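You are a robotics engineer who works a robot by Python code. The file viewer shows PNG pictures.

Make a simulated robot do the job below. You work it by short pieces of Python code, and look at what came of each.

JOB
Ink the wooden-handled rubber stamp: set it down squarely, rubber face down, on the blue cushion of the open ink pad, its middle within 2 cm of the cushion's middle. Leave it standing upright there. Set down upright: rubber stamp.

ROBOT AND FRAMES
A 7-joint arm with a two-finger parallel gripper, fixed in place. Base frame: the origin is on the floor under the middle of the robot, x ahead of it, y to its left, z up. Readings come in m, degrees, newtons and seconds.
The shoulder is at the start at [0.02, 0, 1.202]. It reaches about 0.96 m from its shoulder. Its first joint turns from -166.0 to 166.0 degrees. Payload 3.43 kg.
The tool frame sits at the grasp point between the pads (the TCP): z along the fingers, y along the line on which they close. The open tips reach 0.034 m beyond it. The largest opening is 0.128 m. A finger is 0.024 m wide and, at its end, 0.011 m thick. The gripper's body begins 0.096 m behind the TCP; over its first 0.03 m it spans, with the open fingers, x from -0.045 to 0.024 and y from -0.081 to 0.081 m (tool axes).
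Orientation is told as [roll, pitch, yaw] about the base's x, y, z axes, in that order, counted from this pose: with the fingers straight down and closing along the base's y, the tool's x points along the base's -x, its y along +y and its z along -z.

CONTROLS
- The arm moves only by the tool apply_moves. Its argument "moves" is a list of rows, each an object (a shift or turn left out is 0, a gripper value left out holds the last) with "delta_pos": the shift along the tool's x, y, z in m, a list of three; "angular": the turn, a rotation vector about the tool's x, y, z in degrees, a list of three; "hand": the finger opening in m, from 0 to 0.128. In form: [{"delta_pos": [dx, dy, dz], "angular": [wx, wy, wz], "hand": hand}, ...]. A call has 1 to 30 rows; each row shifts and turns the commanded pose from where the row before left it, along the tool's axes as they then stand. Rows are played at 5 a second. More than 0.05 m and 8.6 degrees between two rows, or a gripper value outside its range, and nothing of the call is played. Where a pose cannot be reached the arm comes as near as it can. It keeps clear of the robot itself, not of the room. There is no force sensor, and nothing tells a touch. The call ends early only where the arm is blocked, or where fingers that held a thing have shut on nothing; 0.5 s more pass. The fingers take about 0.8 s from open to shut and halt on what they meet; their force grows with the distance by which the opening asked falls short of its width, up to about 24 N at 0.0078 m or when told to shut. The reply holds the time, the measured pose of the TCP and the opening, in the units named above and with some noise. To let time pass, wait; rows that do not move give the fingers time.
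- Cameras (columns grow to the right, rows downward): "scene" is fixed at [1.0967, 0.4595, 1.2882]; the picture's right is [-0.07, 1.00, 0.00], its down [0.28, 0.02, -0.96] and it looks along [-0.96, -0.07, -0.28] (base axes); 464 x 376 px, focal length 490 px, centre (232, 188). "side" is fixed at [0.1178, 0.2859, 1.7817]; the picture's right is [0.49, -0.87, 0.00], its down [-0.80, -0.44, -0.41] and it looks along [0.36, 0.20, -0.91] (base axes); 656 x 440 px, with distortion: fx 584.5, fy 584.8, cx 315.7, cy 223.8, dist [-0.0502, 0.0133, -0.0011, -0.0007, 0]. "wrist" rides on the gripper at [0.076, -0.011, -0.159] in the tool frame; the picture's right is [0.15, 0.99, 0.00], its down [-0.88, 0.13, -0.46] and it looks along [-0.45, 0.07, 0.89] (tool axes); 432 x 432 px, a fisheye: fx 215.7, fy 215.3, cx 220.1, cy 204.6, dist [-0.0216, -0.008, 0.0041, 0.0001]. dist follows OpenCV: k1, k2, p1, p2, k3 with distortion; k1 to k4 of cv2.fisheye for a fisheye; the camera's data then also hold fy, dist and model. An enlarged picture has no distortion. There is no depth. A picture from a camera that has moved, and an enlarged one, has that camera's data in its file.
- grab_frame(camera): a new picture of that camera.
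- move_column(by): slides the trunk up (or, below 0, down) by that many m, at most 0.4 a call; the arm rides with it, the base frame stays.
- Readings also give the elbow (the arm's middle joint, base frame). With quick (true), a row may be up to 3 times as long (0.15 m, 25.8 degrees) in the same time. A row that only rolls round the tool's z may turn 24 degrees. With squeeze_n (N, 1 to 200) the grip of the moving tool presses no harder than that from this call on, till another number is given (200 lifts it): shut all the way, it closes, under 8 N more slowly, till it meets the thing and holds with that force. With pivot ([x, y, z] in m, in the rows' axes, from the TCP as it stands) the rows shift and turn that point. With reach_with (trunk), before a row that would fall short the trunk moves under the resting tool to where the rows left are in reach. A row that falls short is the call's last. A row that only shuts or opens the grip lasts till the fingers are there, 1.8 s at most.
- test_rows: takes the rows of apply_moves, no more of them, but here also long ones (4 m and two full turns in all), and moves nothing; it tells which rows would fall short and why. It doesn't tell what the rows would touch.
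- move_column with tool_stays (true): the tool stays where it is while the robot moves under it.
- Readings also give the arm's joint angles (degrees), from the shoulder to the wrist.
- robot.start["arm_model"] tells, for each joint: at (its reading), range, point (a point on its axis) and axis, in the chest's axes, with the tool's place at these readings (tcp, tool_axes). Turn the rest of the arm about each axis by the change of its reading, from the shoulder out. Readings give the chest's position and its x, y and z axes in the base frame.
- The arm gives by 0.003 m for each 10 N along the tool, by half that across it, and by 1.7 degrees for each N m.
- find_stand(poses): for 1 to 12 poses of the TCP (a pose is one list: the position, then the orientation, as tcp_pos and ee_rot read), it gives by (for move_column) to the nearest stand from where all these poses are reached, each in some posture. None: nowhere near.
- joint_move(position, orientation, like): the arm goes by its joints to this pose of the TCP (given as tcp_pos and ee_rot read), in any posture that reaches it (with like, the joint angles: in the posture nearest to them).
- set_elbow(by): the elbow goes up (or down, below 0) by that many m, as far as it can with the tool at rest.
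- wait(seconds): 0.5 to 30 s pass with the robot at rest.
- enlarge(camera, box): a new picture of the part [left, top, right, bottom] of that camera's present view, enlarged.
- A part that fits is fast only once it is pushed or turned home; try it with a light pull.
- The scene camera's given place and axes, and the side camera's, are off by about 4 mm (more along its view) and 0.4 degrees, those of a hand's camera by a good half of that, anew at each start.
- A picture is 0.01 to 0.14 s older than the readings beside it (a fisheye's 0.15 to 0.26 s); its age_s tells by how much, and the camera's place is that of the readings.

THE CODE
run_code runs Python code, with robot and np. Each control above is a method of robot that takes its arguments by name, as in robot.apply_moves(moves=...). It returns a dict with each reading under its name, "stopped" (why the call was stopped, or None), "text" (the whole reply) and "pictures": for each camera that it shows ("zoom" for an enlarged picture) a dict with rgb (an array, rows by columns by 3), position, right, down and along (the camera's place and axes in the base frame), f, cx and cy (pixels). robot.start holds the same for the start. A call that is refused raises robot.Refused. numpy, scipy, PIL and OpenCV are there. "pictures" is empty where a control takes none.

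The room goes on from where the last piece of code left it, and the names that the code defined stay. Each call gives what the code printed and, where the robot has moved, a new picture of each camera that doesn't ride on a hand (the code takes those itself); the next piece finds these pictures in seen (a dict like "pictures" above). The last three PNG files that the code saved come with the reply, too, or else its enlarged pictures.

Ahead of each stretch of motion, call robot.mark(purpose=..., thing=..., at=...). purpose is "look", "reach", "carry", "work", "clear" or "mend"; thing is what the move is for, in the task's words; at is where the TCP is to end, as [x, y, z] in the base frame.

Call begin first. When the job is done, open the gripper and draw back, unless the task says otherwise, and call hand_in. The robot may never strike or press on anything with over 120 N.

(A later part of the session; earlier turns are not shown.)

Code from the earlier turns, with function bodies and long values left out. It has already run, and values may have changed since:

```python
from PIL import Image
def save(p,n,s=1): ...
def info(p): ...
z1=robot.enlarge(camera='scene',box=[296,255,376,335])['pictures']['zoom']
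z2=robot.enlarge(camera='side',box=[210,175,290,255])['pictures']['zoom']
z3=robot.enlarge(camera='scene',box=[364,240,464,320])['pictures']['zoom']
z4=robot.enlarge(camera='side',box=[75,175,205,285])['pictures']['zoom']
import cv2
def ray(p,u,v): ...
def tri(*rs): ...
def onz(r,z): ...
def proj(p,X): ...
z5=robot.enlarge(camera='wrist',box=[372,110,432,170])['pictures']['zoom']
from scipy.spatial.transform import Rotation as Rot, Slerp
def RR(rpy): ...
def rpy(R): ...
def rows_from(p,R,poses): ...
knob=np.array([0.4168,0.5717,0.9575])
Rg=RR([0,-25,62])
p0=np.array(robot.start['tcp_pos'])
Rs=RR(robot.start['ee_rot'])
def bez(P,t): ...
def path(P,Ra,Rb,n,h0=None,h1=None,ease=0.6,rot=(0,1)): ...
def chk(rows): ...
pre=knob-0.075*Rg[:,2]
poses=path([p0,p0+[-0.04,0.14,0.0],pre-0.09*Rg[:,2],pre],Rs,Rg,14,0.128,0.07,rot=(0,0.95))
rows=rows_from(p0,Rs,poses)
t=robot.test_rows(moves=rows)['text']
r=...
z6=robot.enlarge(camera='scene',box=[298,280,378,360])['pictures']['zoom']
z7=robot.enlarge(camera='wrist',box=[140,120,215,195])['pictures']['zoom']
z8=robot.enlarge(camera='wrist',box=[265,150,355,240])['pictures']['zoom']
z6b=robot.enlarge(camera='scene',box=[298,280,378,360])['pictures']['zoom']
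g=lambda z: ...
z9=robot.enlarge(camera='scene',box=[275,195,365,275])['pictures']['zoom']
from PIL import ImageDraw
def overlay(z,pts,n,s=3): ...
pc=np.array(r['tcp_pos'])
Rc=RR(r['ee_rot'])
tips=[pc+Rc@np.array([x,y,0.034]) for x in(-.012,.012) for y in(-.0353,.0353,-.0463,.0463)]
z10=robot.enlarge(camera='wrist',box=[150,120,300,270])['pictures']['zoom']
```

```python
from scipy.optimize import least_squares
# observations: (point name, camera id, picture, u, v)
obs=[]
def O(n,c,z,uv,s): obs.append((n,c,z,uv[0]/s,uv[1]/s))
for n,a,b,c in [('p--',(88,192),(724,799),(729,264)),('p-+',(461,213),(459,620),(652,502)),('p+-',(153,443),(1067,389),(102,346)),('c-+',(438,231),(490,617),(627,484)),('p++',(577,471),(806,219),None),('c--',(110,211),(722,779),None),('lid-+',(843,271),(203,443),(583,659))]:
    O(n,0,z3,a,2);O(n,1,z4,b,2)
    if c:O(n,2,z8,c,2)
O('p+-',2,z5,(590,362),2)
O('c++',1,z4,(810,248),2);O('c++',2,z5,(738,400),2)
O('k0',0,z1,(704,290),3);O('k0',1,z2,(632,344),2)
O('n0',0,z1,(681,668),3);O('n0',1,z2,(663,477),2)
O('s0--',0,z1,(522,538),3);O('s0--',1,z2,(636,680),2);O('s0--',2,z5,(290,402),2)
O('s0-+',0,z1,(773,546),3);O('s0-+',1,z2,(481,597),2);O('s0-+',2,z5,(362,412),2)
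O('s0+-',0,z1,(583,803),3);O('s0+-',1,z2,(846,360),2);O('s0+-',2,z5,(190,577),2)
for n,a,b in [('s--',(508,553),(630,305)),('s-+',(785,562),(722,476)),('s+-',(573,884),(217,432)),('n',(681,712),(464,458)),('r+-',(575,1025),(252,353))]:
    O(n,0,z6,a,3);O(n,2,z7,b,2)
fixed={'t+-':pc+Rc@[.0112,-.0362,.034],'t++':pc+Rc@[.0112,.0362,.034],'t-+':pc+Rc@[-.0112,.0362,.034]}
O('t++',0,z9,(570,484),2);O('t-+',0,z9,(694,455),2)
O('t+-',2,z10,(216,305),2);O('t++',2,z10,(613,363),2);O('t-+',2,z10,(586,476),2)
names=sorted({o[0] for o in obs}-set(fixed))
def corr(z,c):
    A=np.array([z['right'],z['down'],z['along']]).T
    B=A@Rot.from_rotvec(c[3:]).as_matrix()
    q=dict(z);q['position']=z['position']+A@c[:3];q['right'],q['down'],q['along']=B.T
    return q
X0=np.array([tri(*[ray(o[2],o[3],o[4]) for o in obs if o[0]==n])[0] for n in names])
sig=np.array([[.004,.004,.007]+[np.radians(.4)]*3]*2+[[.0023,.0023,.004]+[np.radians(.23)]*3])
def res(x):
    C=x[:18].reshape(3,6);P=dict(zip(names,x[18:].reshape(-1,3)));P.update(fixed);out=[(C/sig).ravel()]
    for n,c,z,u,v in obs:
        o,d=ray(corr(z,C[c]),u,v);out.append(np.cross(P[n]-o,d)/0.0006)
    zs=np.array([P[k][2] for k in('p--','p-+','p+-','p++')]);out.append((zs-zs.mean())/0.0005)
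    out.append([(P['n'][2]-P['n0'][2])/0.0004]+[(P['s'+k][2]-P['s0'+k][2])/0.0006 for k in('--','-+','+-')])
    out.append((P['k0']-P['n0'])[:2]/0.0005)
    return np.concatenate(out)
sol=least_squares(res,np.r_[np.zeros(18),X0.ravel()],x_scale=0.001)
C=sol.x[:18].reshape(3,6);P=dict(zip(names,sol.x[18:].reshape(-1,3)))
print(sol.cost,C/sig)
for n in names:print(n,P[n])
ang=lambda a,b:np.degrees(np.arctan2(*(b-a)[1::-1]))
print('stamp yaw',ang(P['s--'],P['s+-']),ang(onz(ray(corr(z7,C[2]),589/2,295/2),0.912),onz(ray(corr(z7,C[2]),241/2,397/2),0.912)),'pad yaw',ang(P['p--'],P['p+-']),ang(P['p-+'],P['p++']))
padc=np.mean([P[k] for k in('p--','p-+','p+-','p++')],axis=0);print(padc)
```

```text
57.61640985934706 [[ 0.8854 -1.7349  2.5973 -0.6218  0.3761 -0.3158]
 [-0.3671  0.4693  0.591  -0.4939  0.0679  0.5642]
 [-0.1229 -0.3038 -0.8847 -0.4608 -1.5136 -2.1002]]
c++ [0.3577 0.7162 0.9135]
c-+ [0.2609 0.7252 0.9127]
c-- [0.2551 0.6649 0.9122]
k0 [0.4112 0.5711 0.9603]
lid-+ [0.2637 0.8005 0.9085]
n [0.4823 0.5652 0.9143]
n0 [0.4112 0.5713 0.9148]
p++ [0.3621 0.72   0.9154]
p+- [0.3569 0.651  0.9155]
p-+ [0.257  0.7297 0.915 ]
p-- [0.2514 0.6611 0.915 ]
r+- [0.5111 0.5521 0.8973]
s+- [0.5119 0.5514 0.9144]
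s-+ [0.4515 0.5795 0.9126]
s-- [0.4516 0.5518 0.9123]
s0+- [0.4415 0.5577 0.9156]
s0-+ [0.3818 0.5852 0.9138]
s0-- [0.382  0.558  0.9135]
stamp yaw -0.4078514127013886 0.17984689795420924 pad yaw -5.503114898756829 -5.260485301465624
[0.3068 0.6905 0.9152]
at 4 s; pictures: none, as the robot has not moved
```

```python
knob=np.array([0.4813,0.5662,0.9605])
pre=knob-0.055*Rg[:,2]
ax=Rg[:,2]
PP=[pc,pc+[0.03,-0.005,0.003],knob-0.085*ax,pre]
def clear(p,R,gap,X):
    q=R.T@(X-p);ds=[]
    for s in(-1,1):
        lo=np.array([-.012,gap/2,-0.096]);hi=np.array([.012,gap/2+0.014,0.034]);qq=q*[1,s,1]
        ds.append(np.linalg.norm(qq-np.clip(qq,lo,hi)))
    return min(ds)-0.016
cl=min(clear(bez(PP,t),Rg,0.07,knob) for t in np.linspace(0,1,50));print('clearance',cl)
rows=rows_from(pc,Rc,path(PP,Rc,Rg,5));chk(rows)
t=robot.test_rows(moves=rows+[{'delta_pos':[0,0,0.055]}])['text'];print(t)
if 'every row is in reach' in t and cl>0.015:
    robot.mark(purpose='reach',thing='rubber stamp',at=knob.tolist())
    r=robot.apply_moves(moves=rows);print(r['text'],r['stopped'],pre)
    za=robot.enlarge(camera='wrist',box=[165,115,280,230])['pictures']['zoom']
    zb=robot.enlarge(camera='scene',box=[280,245,400,365])['pictures']['zoom']
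    pts=[knob,knob-[0,0,0.046]]+[knob+[a,b,-0.046] for a in(-.03,.03) for b in(-.014,.014)]
    overlay(za,pts,'za.png',2);overlay(corr(zb,C[0]),pts,'zb.png',2);print(info(za))
```

```text
clearance 0.02481666326391703
max step 0.021027223049465707 0.0
every row is in reach
time_s: 5.2
tcp_pos: [0.4713, 0.5468, 1.0099]
ee_rot: [0.0, -25.0, 62.0]
finger_gap: 0.0707
joint angles: [-35.5, 51.3, 21.7, 75.4, -19.1, 32.0, -2.0]
elbow: [0.2606, 0.186, 1.4023]
joints allow a turn about the tool's z of: [220.0, -190.0]
trunk travel left (down, up): [-0.265, 0.059]
chest position: [-0.001, 0.0001, 1.2012]
chest axes: [[1.0, 0.0, 0.0], [0.0, 1.0, 0.0], [0.0, 0.0, 1.0]] None [0.4704 0.5457 1.0103]
{'position': array([0.4165, 0.4203, 1.1239]), 'right': array([-0.9361,  0.3466, -0.0601]), 'down': array([0.1707, 0.597 , 0.7839]), 'along': array([ 0.3076,  0.7235, -0.618 ]), 'f': 737.9, 'cx': 206.3, 'cy': 339.7, 'age_s': 0.23}
at 5 s; pictures: scene, side, za.png, zb.png
```

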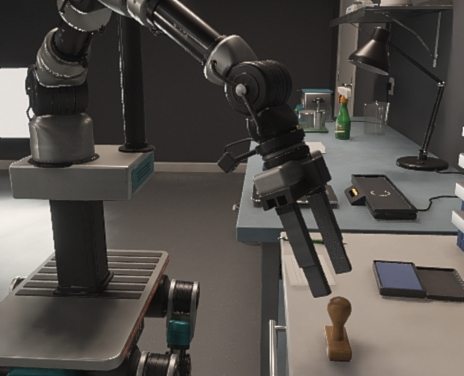

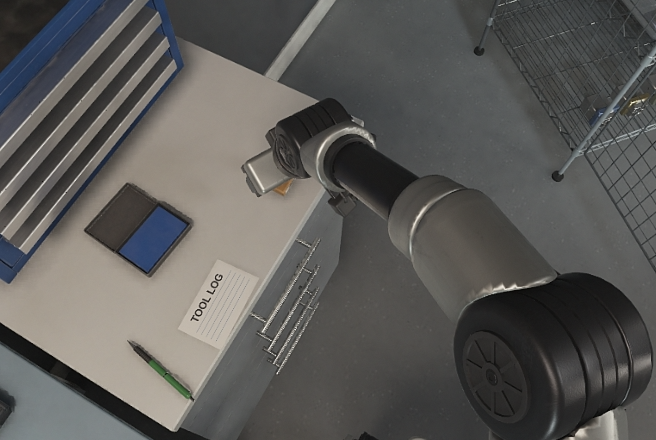

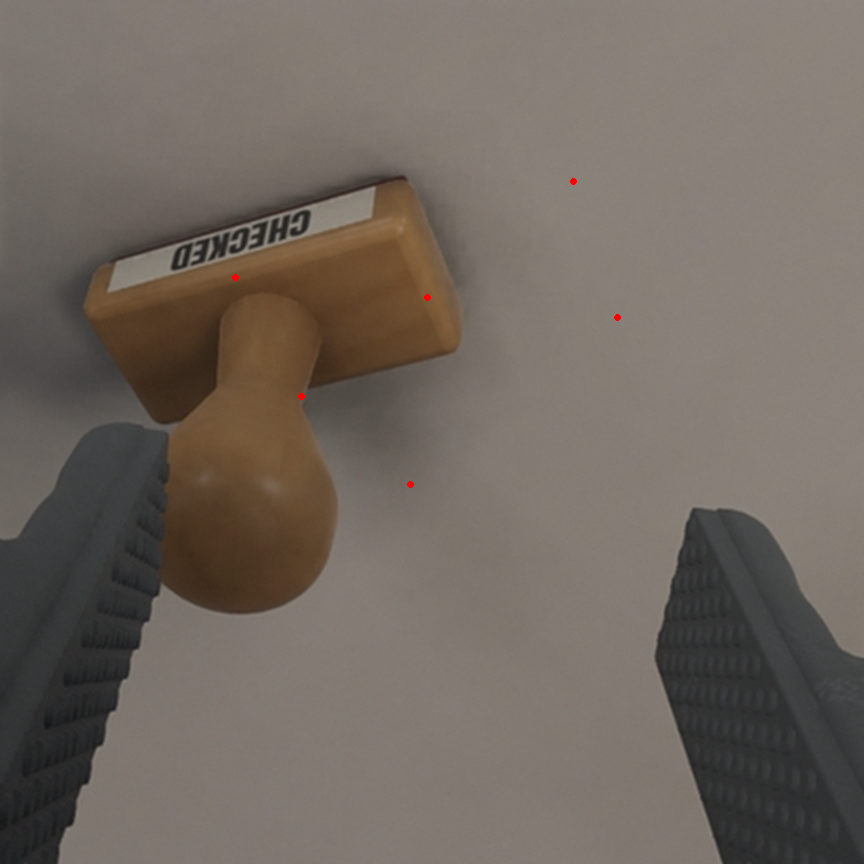

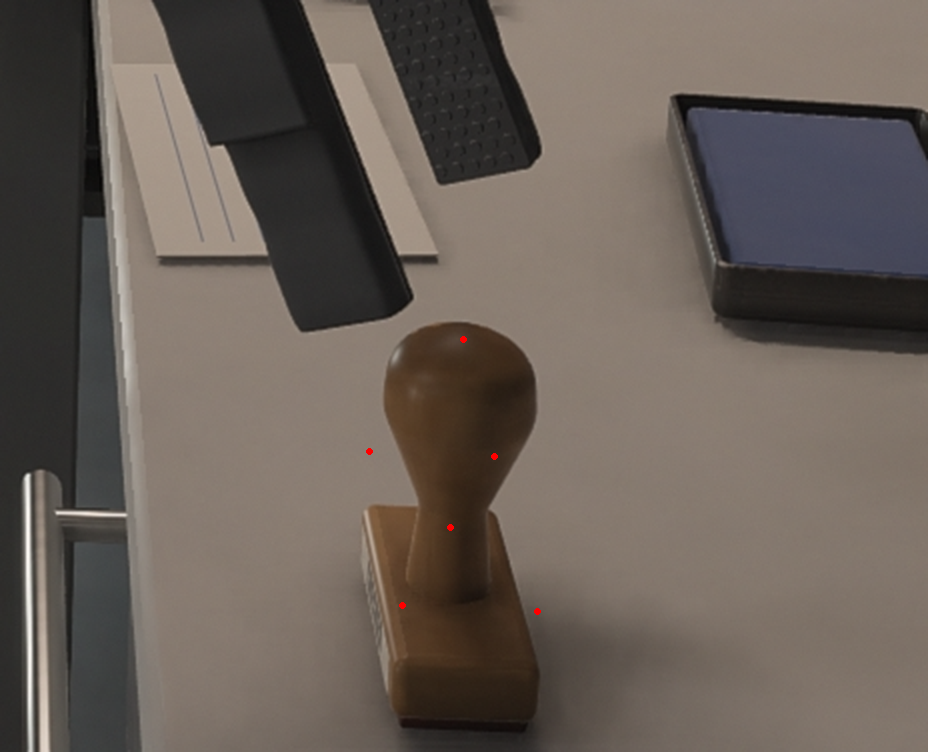

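```python
print('neck',onz(ray(za,270/2,333/2),0.9145),onz(ray(corr(za,C[2]),270/2,333/2),0.9145),onz(ray(corr(zb,C[0]),448/2,582/2),0.9145))
print('knob',tri(ray(corr(za,C[2]),243/2,520/2),ray(corr(zb,C[0]),460/2,394/2)))
zc=robot.enlarge(camera='wrist',box=[165,115,280,230]);print(zc['text'][:200]);zc=zc['pictures']['zoom']
print(zc['age_s'],cv2.phaseCorrelate(g(za)[70:205,20:260],g(zc)[70:205,20:260]))
r=robot.wait(seconds=0.5);print(r['time_s'],r['tcp_pos'])
zd=robot.enlarge(camera='wrist',box=[165,115,280,230])['pictures']['zoom']
ze=robot.enlarge(camera='scene',box=[280,245,400,365])['pictures']['zoom']
print(zd['age_s'],cv2.phaseCorrelate(g(za)[70:205,20:260],g(zd)[70:205,20:260]))
overlay(zd,pts,'zd.png',2);overlay(corr(ze,C[0]),pts,'ze.png',2)
```

```text
neck [0.5107 0.5649 0.9145] [0.5129 0.5631 0.9145] [0.5021 0.563  0.9145]
knob (array([0.5098, 0.5614, 0.9638]), [0.0001, 0.0001])
3.42 times; it has an f, cx and cy of its own
0.23 ((0.016560216460874244, 0.5088632613590107), 0.9639633838041329)
5.7 [0.4712, 0.5468, 1.0097]
0.206 ((-0.24606369940174488, 0.6754568904054423), 0.9592079156710778)
at 6 s; pictures: scene, side, zd.png, ze.png
```

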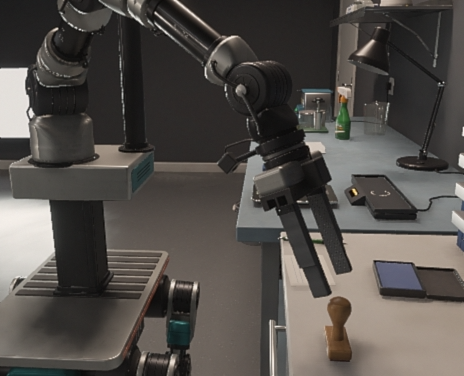

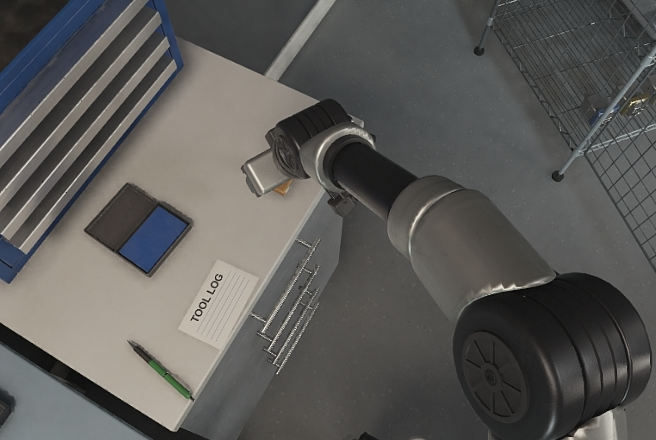

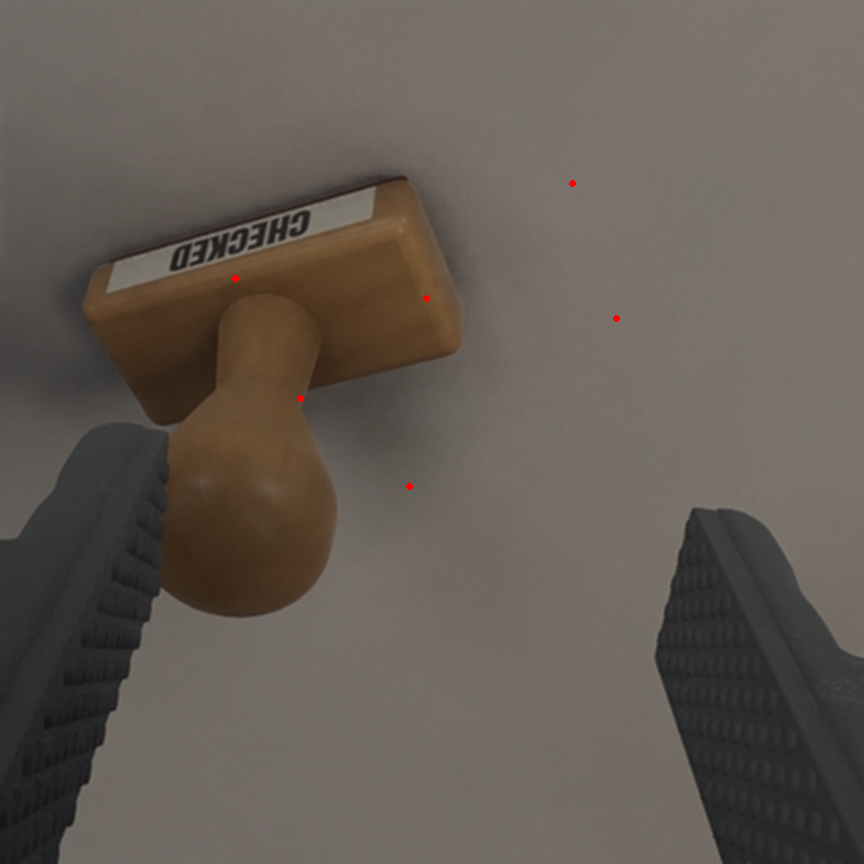

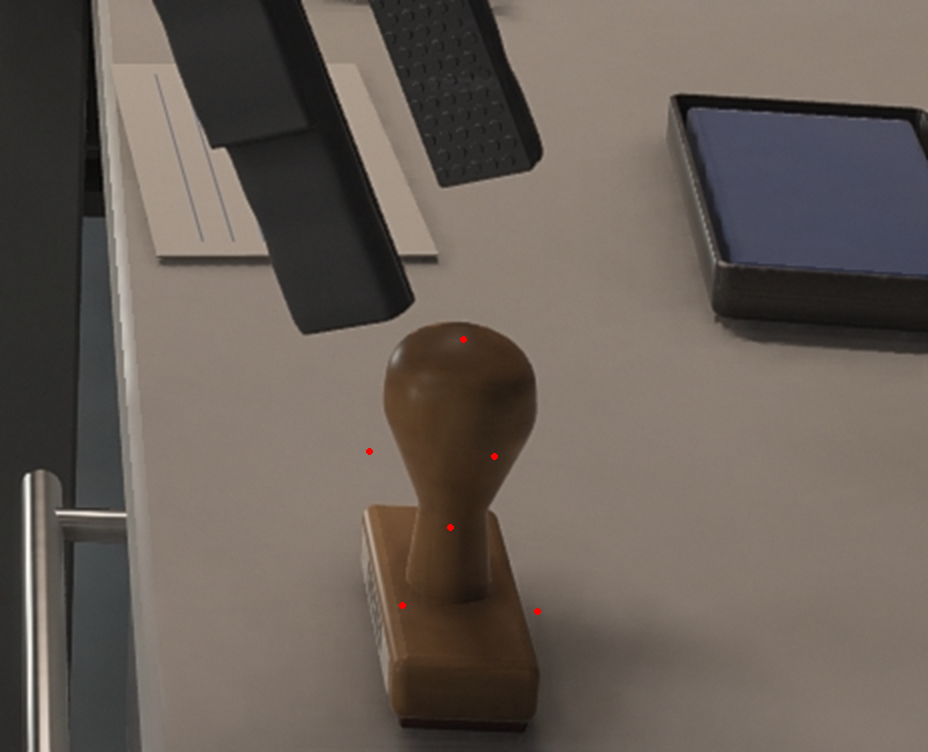

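```python
obs=[o for o in obs if o[2] is not z6 and o[2] is not z7]
for n,a,b in [('s--',(370,509),(402,226)),('s-+',(496,514),(456,351)),('s+-',(399,664),(88,314)),('s++',(534,668),(160,424)),('n',(448,582),(269,335)),('k',(460,394),(241,523))]:
    O(n,0,ze,a,2);O(n,2,zd,b,2)
pc=np.array(r['tcp_pos']);Rc=RR(r['ee_rot'])
fixed.update({'u++':pc+Rc@[.0112,.0362,.034],'u-+':pc+Rc@[-.0112,.0362,.034],'u+-':pc+Rc@[.0112,-.0362,.034]})
obs=[o for o in obs if o[0][0]!='t']
O('u++',0,ze,(443,187),2);O('u-+',0,ze,(532,170),2)
O('u+-',2,zd,(168,433),2);O('u++',2,zd,(694,508),2);O('u-+',2,zd,(656,657),2)
names=sorted({o[0] for o in obs}-set(fixed))
X0=np.array([tri(*[ray(o[2],o[3],o[4]) for o in obs if o[0]==n])[0] for n in names])
sol=least_squares(res,np.r_[np.zeros(18),X0.ravel()],x_scale=0.001)
C=sol.x[:18].reshape(3,6);P=dict(zip(names,sol.x[18:].reshape(-1,3)))
print(sol.cost,C/sig)
for n in names:print(n,P[n])
print('stamp yaw',ang(P['s--'],P['s+-']),ang(P['s-+'],P['s++']),'pad yaw',ang(P['p--'],P['p+-']),ang(P['p-+'],P['p++']))
padc=np.mean([P[k] for k in('p--','p-+','p+-','p++')],axis=0);print(padc)
print(Rc.T@(P['k']-pc))
```

```text
13.49946934661945 [[ 1.2405 -0.7911  0.4131  0.3361 -0.1981  0.2435]
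 [ 0.1188  0.1297 -0.8605 -0.1288  0.257   0.0523]
 [-0.7341 -0.7777  0.3876 -0.5278 -0.3366 -0.0187]]
c++ [0.3614 0.7185 0.9125]
c-+ [0.2628 0.7268 0.9122]
c-- [0.2571 0.6657 0.9122]
k [0.5108 0.563  0.9608]
k0 [0.4157 0.5714 0.9604]
lid-+ [0.2654 0.803  0.9075]
n [0.5115 0.5626 0.9158]
n0 [0.4156 0.5714 0.9157]
p++ [0.3655 0.7219 0.9148]
p+- [0.3597 0.6521 0.9149]
p-+ [0.2588 0.7313 0.9145]
p-- [0.2534 0.662  0.9147]
s++ [0.5404 0.5759 0.9153]
s+- [0.5405 0.5489 0.9155]
s-+ [0.4818 0.577  0.9145]
s-- [0.4817 0.5495 0.9146]
s0+- [0.4457 0.5577 0.9158]
s0-+ [0.3857 0.5851 0.9145]
s0-- [0.386  0.5576 0.9145]
stamp yaw -0.6165378879511269 -1.0074842822021892 pad yaw -5.3119488240137995 -5.028088606127348
[0.3093 0.6918 0.9147]
[-0.0091 -0.0274  0.0582]
at 6 s; pictures: none, as the robot has not moved
```

```python
knob=np.array([0.511,0.5629,0.9602])
PP=[pc,pc+Rc@[-0.004,-0.020,0.002],knob-0.045*ax,knob]
cl=min(clear(bez(PP,t),Rg,0.07,knob) for t in np.linspace(0,1,50));print('clearance',cl)
rows=rows_from(pc,Rc,path(PP,Rc,Rg,6));chk(rows)
t=robot.test_rows(moves=rows)['text'];print(t)
if 'every row is in reach' in t and cl>0.007:
    robot.mark(purpose='reach',thing='rubber stamp',at=knob.tolist())
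    r=robot.apply_moves(moves=rows);print(r['text'],r['stopped'],knob)
    za=robot.enlarge(camera='wrist',box=[145,130,290,275])['pictures']['zoom']
    zb=robot.enlarge(camera='scene',box=[280,245,400,365])['pictures']['zoom']
    pts=[P[k] for k in('k','n','s++','s+-','s-+','s--')]
    overlay(corr(za,C[2]),pts,'za.png',2);overlay(corr(zb,C[0]),pts,'zb.png',2)
```

```text
clearance 0.00985337130042713
max step 0.01590364716697906 0.0
every row is in reach
time_s: 7.3
tcp_pos: [0.511, 0.5612, 0.9615]
ee_rot: [0.0, -25.0, 62.0]
finger_gap: 0.0707
joint angles: [-35.7, 61.8, 21.6, 63.3, -19.5, 33.8, -5.6]
elbow: [0.2852, 0.2045, 1.3421]
joints allow a turn about the tool's z of: [220.0, -190.0]
trunk travel left (down, up): [-0.265, 0.059]
chest position: [-0.001, 0.0001, 1.2012]
chest axes: [[1.0, 0.0, 0.0], [0.0, 1.0, 0.0], [0.0, 0.0, 1.0]] None [0.511  0.5629 0.9602]
at 7 s; pictures: scene, side, za.png, zb.png
```

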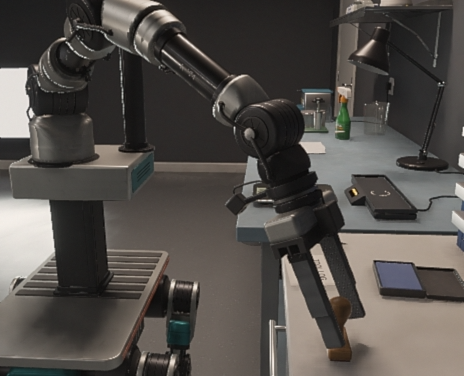

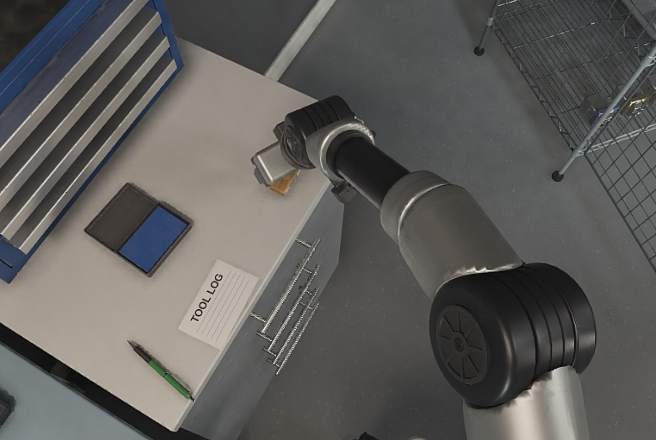

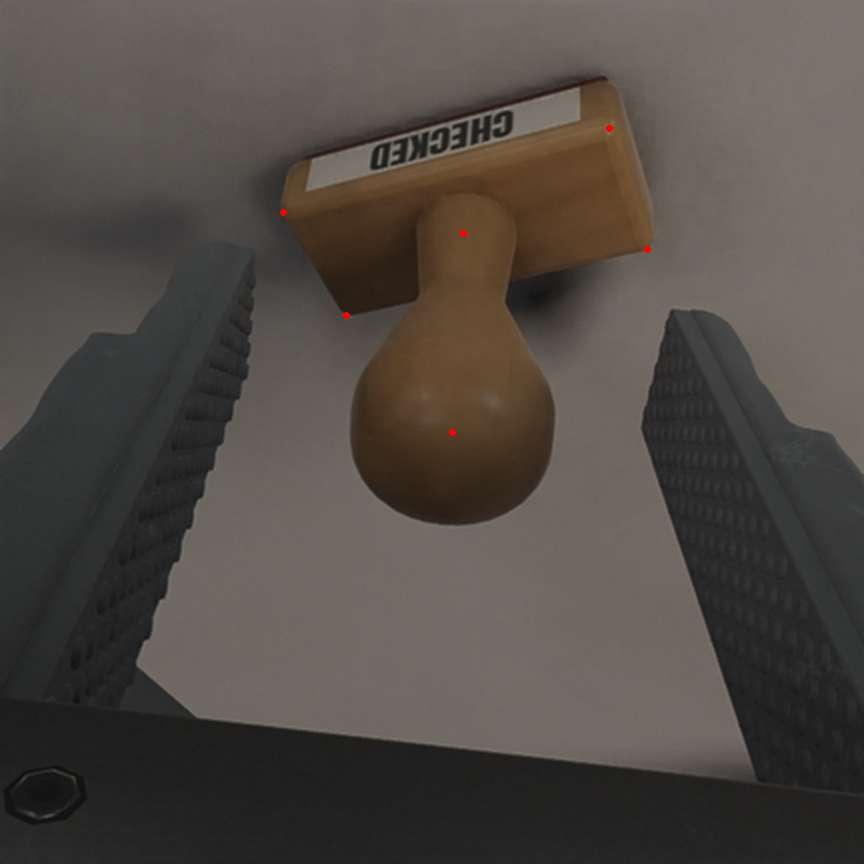

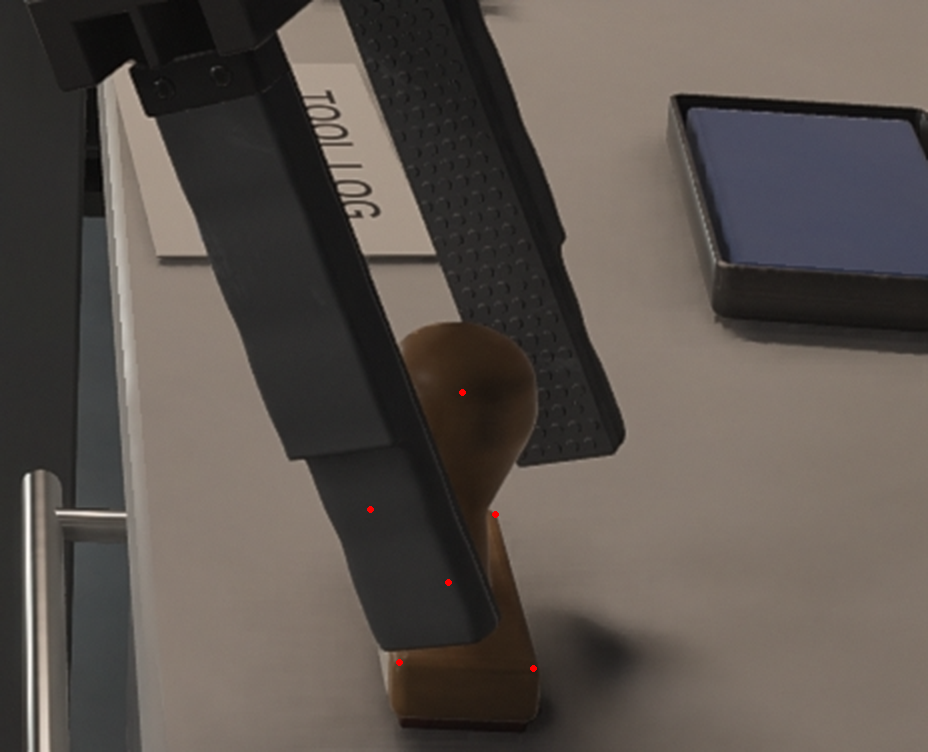

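```python
robot.mark(purpose='reach',thing='rubber stamp',at=knob.tolist())
r=robot.apply_moves(moves=[{'hand':0.0}],squeeze_n=20);print(r['text'],r['stopped'])
zg=robot.enlarge(camera='wrist',box=[145,130,290,275])['pictures']['zoom']
zh=robot.enlarge(camera='scene',box=[280,245,400,365])['pictures']['zoom']
overlay(corr(zg,C[2]),pts,'za.png',2);overlay(corr(zh,C[0]),pts,'zb.png',2)
onx=lambda r_,x:r_[0]+r_[1]*(x-r_[0][0])/r_[1][0]
print('rubber bottom',[onx(ray(corr(z1,C[0]),u/3,v/3),0.4445) for u,v in [(588,937),(833,943)]],[onx(ray(corr(ze,C[0]),u/2,v/2),0.5398) for u,v in [(400,726),(528,731)]])
print('pad bottom',onx(ray(corr(z3,C[0]),170/2,521/2),0.3605),onx(ray(corr(z3,C[0]),560/2,547/2),0.3663))
```

```text
time_s: 8.6
tcp_pos: [0.511, 0.5614, 0.9614]
ee_rot: [0.0, -25.0, 62.0]
finger_gap: 0.0302
joint angles: [-35.7, 61.8, 21.6, 63.3, -19.5, 33.8, -5.6]
elbow: [0.2852, 0.2045, 1.3421]
joints allow a turn about the tool's z of: [220.0, -190.0]
trunk travel left (down, up): [-0.265, 0.059]
chest position: [-0.001, 0.0001, 1.2012]
chest axes: [[1.0, 0.0, 0.0], [0.0, 1.0, 0.0], [0.0, 0.0, 1.0]] None
rubber bottom [array([0.4445, 0.5591, 0.8998]), array([0.4445, 0.5843, 0.9002])] [array([0.5398, 0.5499, 0.9   ]), array([0.5398, 0.5759, 0.9001])]
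pad bottom [0.3605 0.6555 0.9002] [0.3663 0.7204 0.9008]
at 9 s; pictures: scene, side, za.png, zb.png
```

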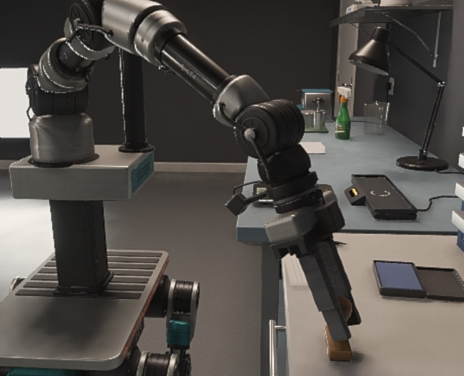

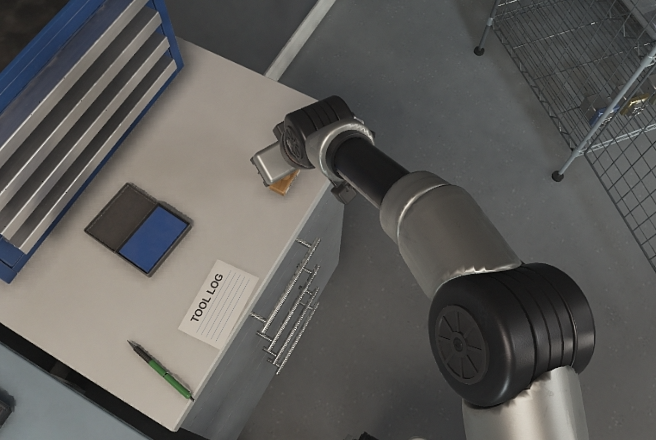

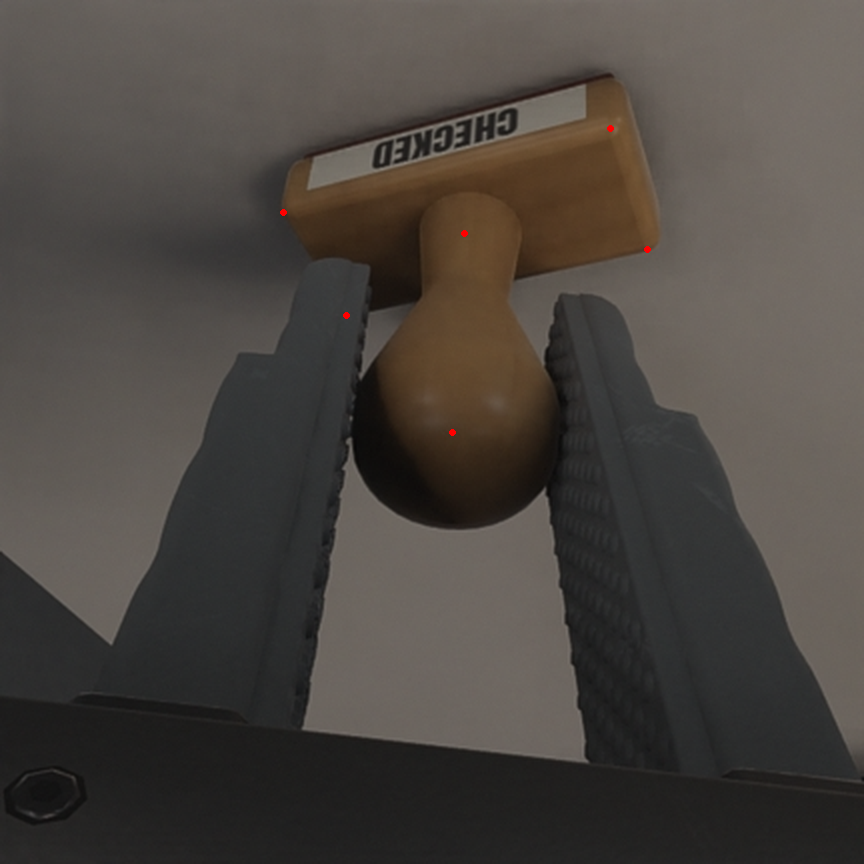

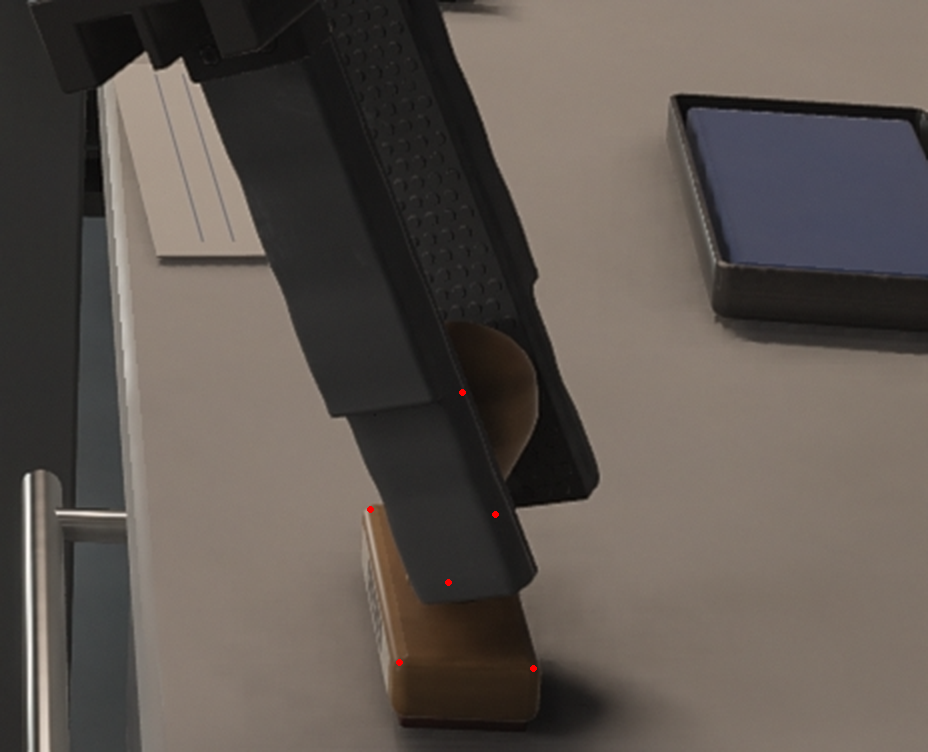

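```python
pg=np.array(r['tcp_pos']);Rgm=RR(r['ee_rot'])
Rp=RR([0,-25,57.5])
place=np.array([padc[0]+0.0002,padc[1]-0.0015,pg[2]+0.012])
over=place+[0,0,0.016]
PP=[pg,pg+[0,0,0.075],over+[0,0,0.055],over]
poses=path(PP,Rgm,Rp,13,rot=(0.1,0.9),ease=0.8)
print(np.array([p[0] for p in poses]))
rows=rows_from(pg,Rgm,poses);chk(rows)
t=robot.test_rows(moves=rows)['text'];print(t)
if 'every row is in reach' in t:
    robot.mark(purpose='carry',thing='rubber stamp',at=place.tolist())
    r=robot.apply_moves(moves=rows);print(r['text'],r['stopped'],over)
    zi=robot.enlarge(camera='wrist',box=[145,130,290,275])['pictures']['zoom']
    zj=robot.enlarge(camera='scene',box=[360,225,440,305])['pictures']['zoom']
    zk=robot.enlarge(camera='wrist',box=[140,80,310,250])['pictures']['zoom']
    pn=np.array(r['tcp_pos']);Rn=RR(r['ee_rot'])
    spts=[pn+Rn@Rgm.T@(X-pg) for X in pts]+[P[k] for k in('p--','p-+','p+-','p++')]
    overlay(corr(zi,C[2]),spts,'za.png',2);overlay(corr(zj,C[0]),spts,'zb.png',2);overlay(corr(zk,C[2]),spts,'zc.png',2)
```

```text
[[0.5103 0.5618 0.9689]
 [0.5056 0.5649 0.9815]
 [0.494  0.5723 0.9952]
 [0.476  0.5838 1.007 ]
 [0.4535 0.5982 1.0159]
 [0.4284 0.6143 1.0218]
 [0.4022 0.6311 1.0247]
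 [0.3765 0.6475 1.0247]
 [0.353  0.6625 1.0218]
 [0.333  0.6753 1.0159]
 [0.3183 0.6847 1.0072]
 [0.3108 0.6895 0.9967]
 [0.3095 0.6903 0.9894]]
max step 0.031219388164131723 0.628953522687423
every row is in reach
time_s: 11.7
tcp_pos: [0.3078, 0.6894, 0.9885]
ee_rot: [0.0, -25.0, 57.8]
finger_gap: 0.03
joint angles: [-63.6, 58.1, 10.3, 62.9, -21.8, 36.3, 24.5]
elbow: [0.1557, 0.2911, 1.3648]
joints allow a turn about the tool's z of: [180.0, -210.0]
trunk travel left (down, up): [-0.265, 0.059]
chest position: [-0.001, 0.0001, 1.2012]
chest axes: [[1.0, 0.0, 0.0], [0.0, 1.0, 0.0], [0.0, 0.0, 1.0]] None [0.3095 0.6903 0.9894]
at 12 s; pictures: scene, side, za.png, zb.png, zc.png
```

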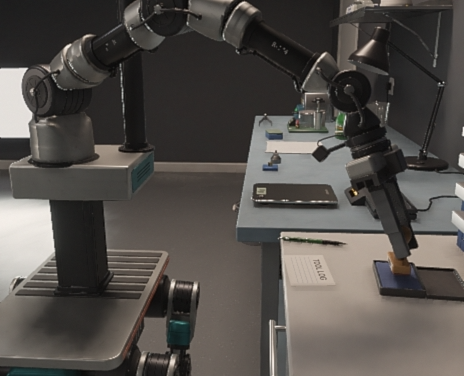

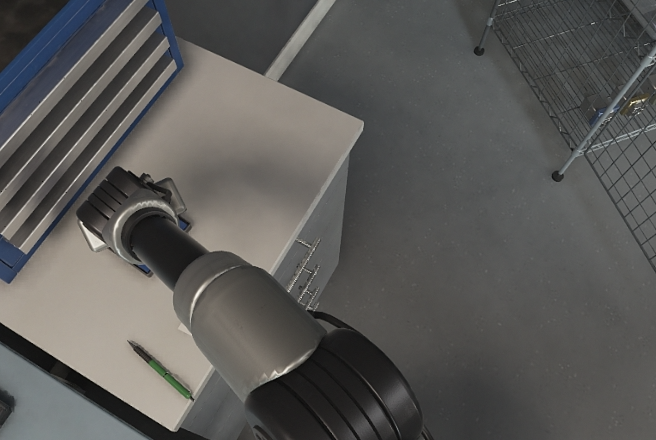

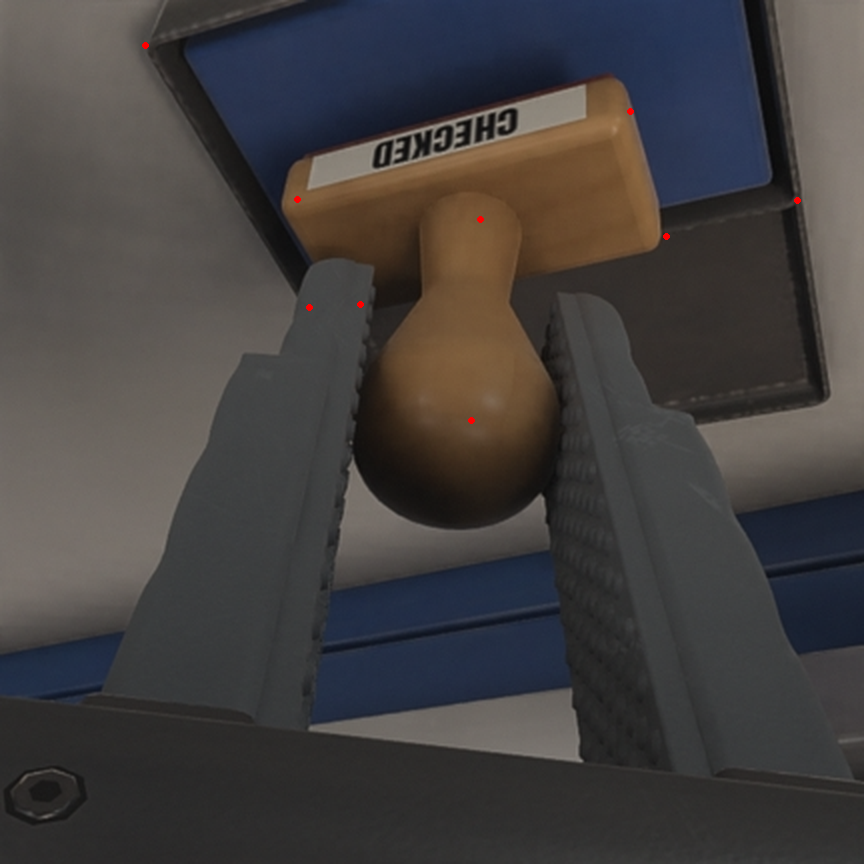

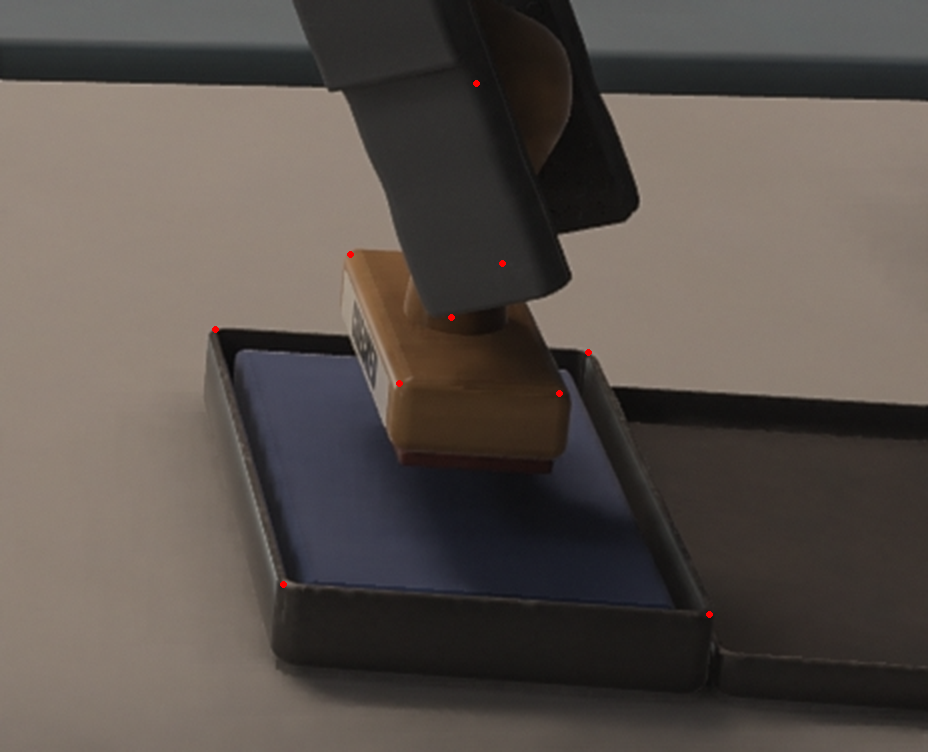

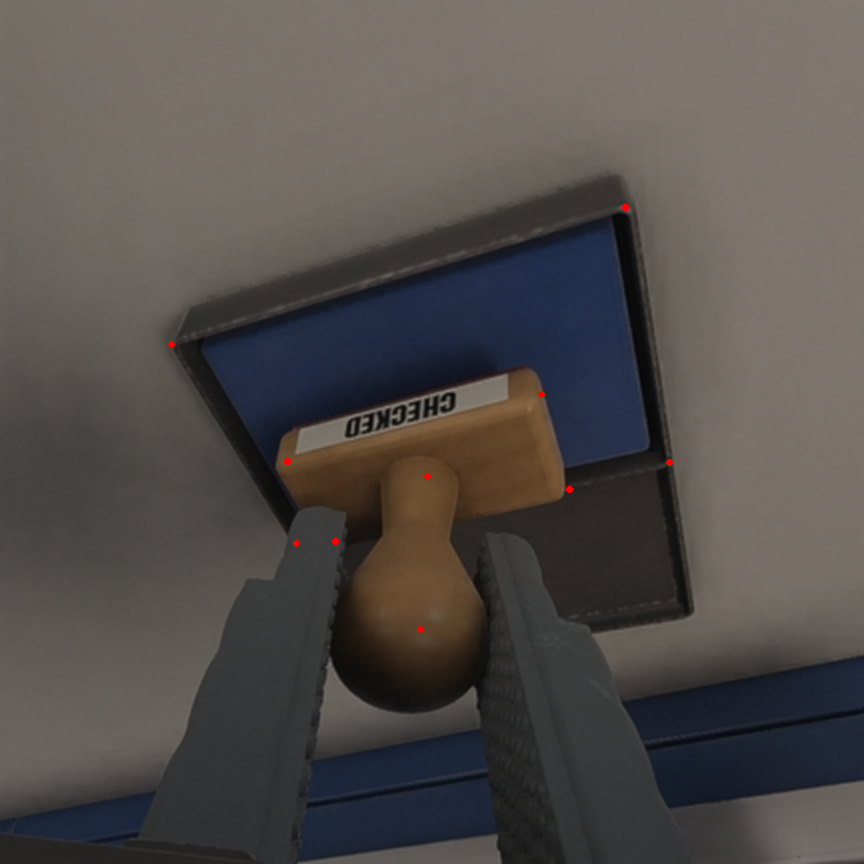

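```python
robot.mark(purpose='carry',thing='rubber stamp',at=place.tolist())
rows=[{'delta_pos':(Rp.T@np.array([0,0,-d])).tolist()} for d in (0.0055,0.006,0.0037,0.002)]
r=robot.apply_moves(moves=rows);print(r['text'],r['stopped'])
zi=robot.enlarge(camera='wrist',box=[145,130,290,275])['pictures']['zoom']
zj=robot.enlarge(camera='scene',box=[360,225,440,305])['pictures']['zoom']
save(zi,'za.png',2);save(zj,'zb.png',2)
```

```text
time_s: 12.8
tcp_pos: [0.3092, 0.6915, 0.9756]
ee_rot: [0.0, -25.0, 57.8]
finger_gap: 0.03
joint angles: [-63.8, 59.5, 9.9, 62.5, -22.0, 35.2, 24.8]
elbow: [0.1596, 0.2988, 1.3546]
joints allow a turn about the tool's z of: [180.0, -220.0]
trunk travel left (down, up): [-0.265, 0.059]
chest position: [-0.0011, -0.0002, 1.2013]
chest axes: [[1.0, 0.0, 0.0001], [0.0, 1.0, 0.0004], [-0.0001, -0.0004, 1.0]] None
at 13 s; pictures: scene, side, za.png, zb.png
```

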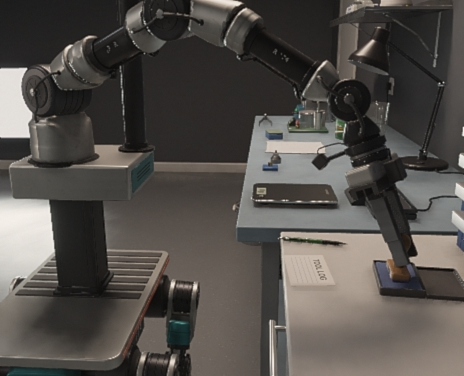

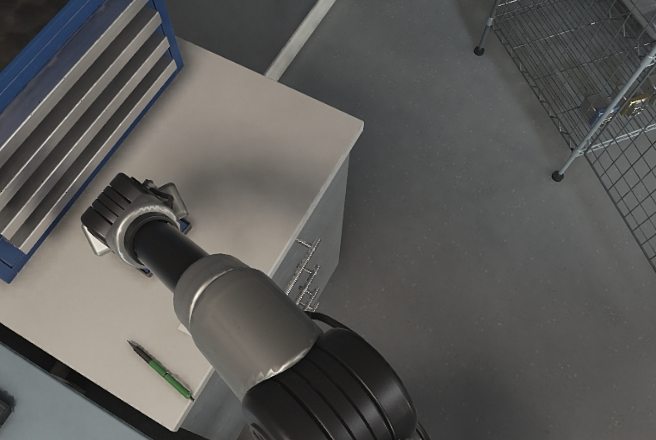

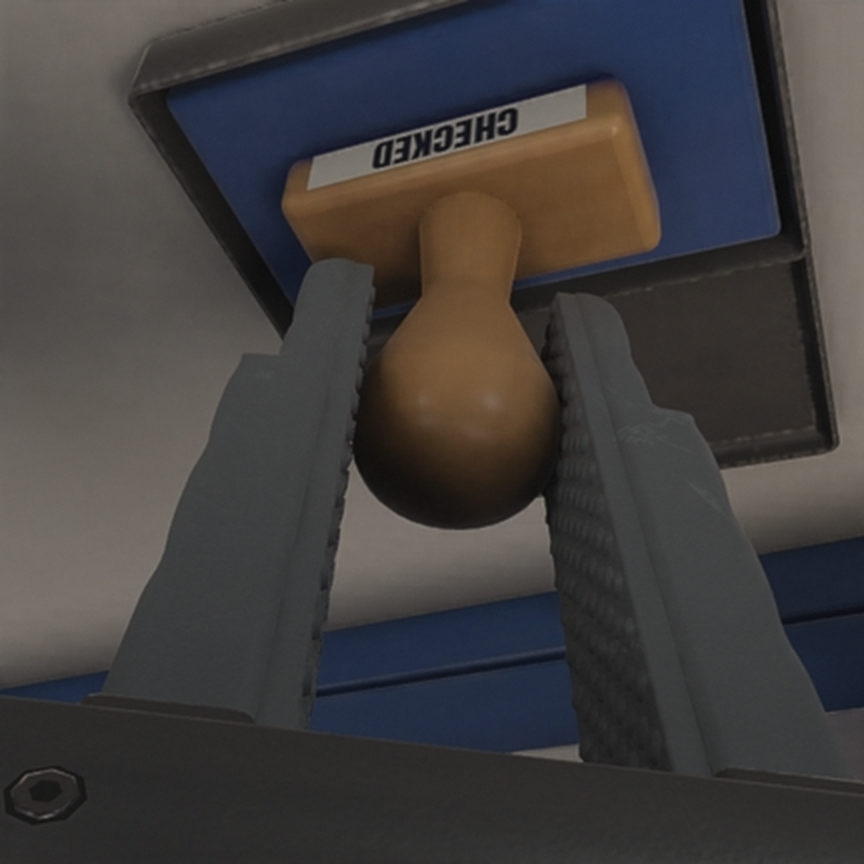

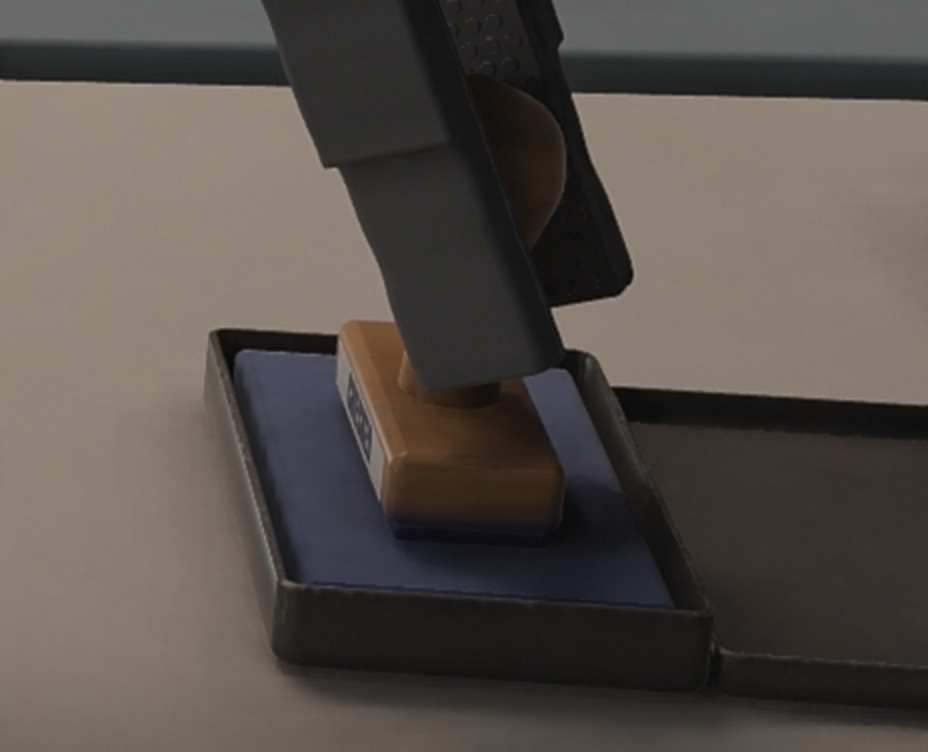

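```python
pn=np.array(r['tcp_pos'])
end=pn-0.13*Rp[:,2]
robot.mark(purpose='clear',thing='rubber stamp',at=end.tolist())
rows=[{'hand':0.075}]+[{'delta_pos':[0,0,-d]} for d in (0.01,0.022,0.032,0.032,0.023,0.011)]
r=robot.apply_moves(moves=rows);print(r['text'],r['stopped'])
zi=robot.enlarge(camera='wrist',box=[165,95,280,210])['pictures']['zoom']
zj=robot.enlarge(camera='scene',box=[360,225,440,305])['pictures']['zoom']
cp=[P[k] for k in('p--','p-+','p+-','p++')]+[[padc[0],padc[1],z] for z in (0.928,0.9728)]
overlay(corr(zi,C[2]),cp,'za.png',2);overlay(corr(zj,C[0]),cp,'zb.png',2)
```

```text
time_s: 14.9
tcp_pos: [0.2793, 0.6426, 1.0913]
ee_rot: [0.0, -25.0, 57.8]
finger_gap: 0.0753
joint angles: [-62.8, 41.3, 11.3, 77.0, -20.1, 39.1, 25.1]
elbow: [0.1364, 0.2367, 1.4482]
joints allow a turn about the tool's z of: [190.0, -220.0]
trunk travel left (down, up): [-0.265, 0.059]
chest position: [-0.001, 0.0001, 1.2012]
chest axes: [[1.0, 0.0, 0.0], [0.0, 1.0, 0.0], [0.0, 0.0, 1.0]] None
at 15 s; pictures: scene, side, za.png, zb.png
```

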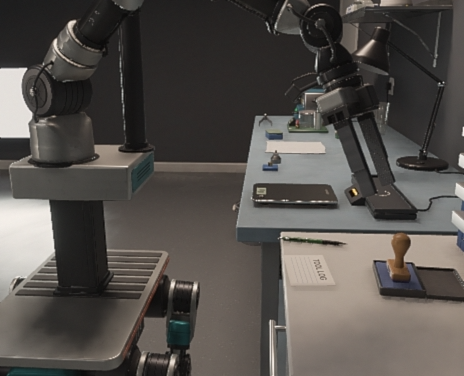

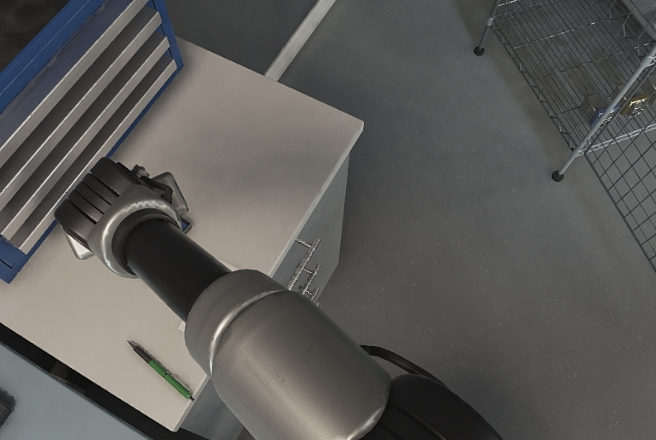

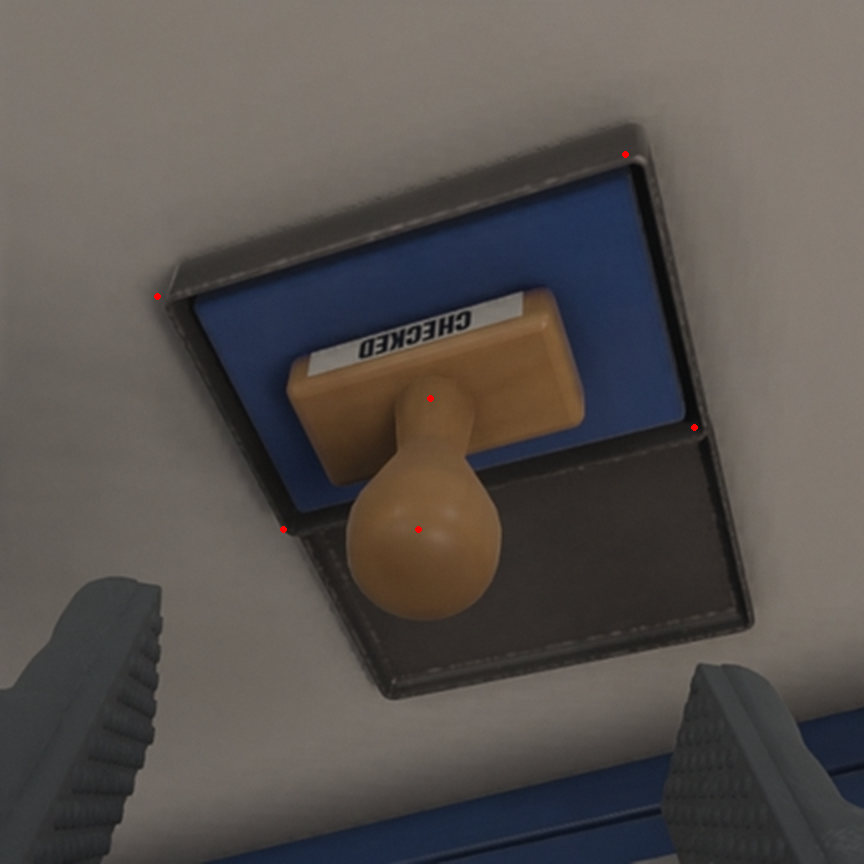

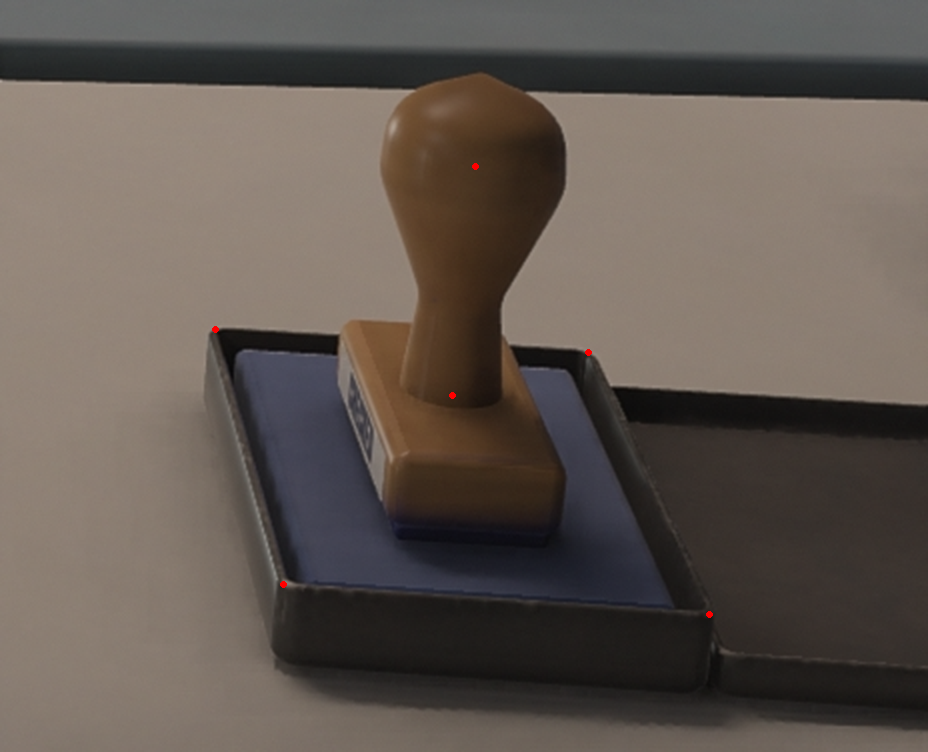

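Request:
hand_in()

```text
Handed in.
```

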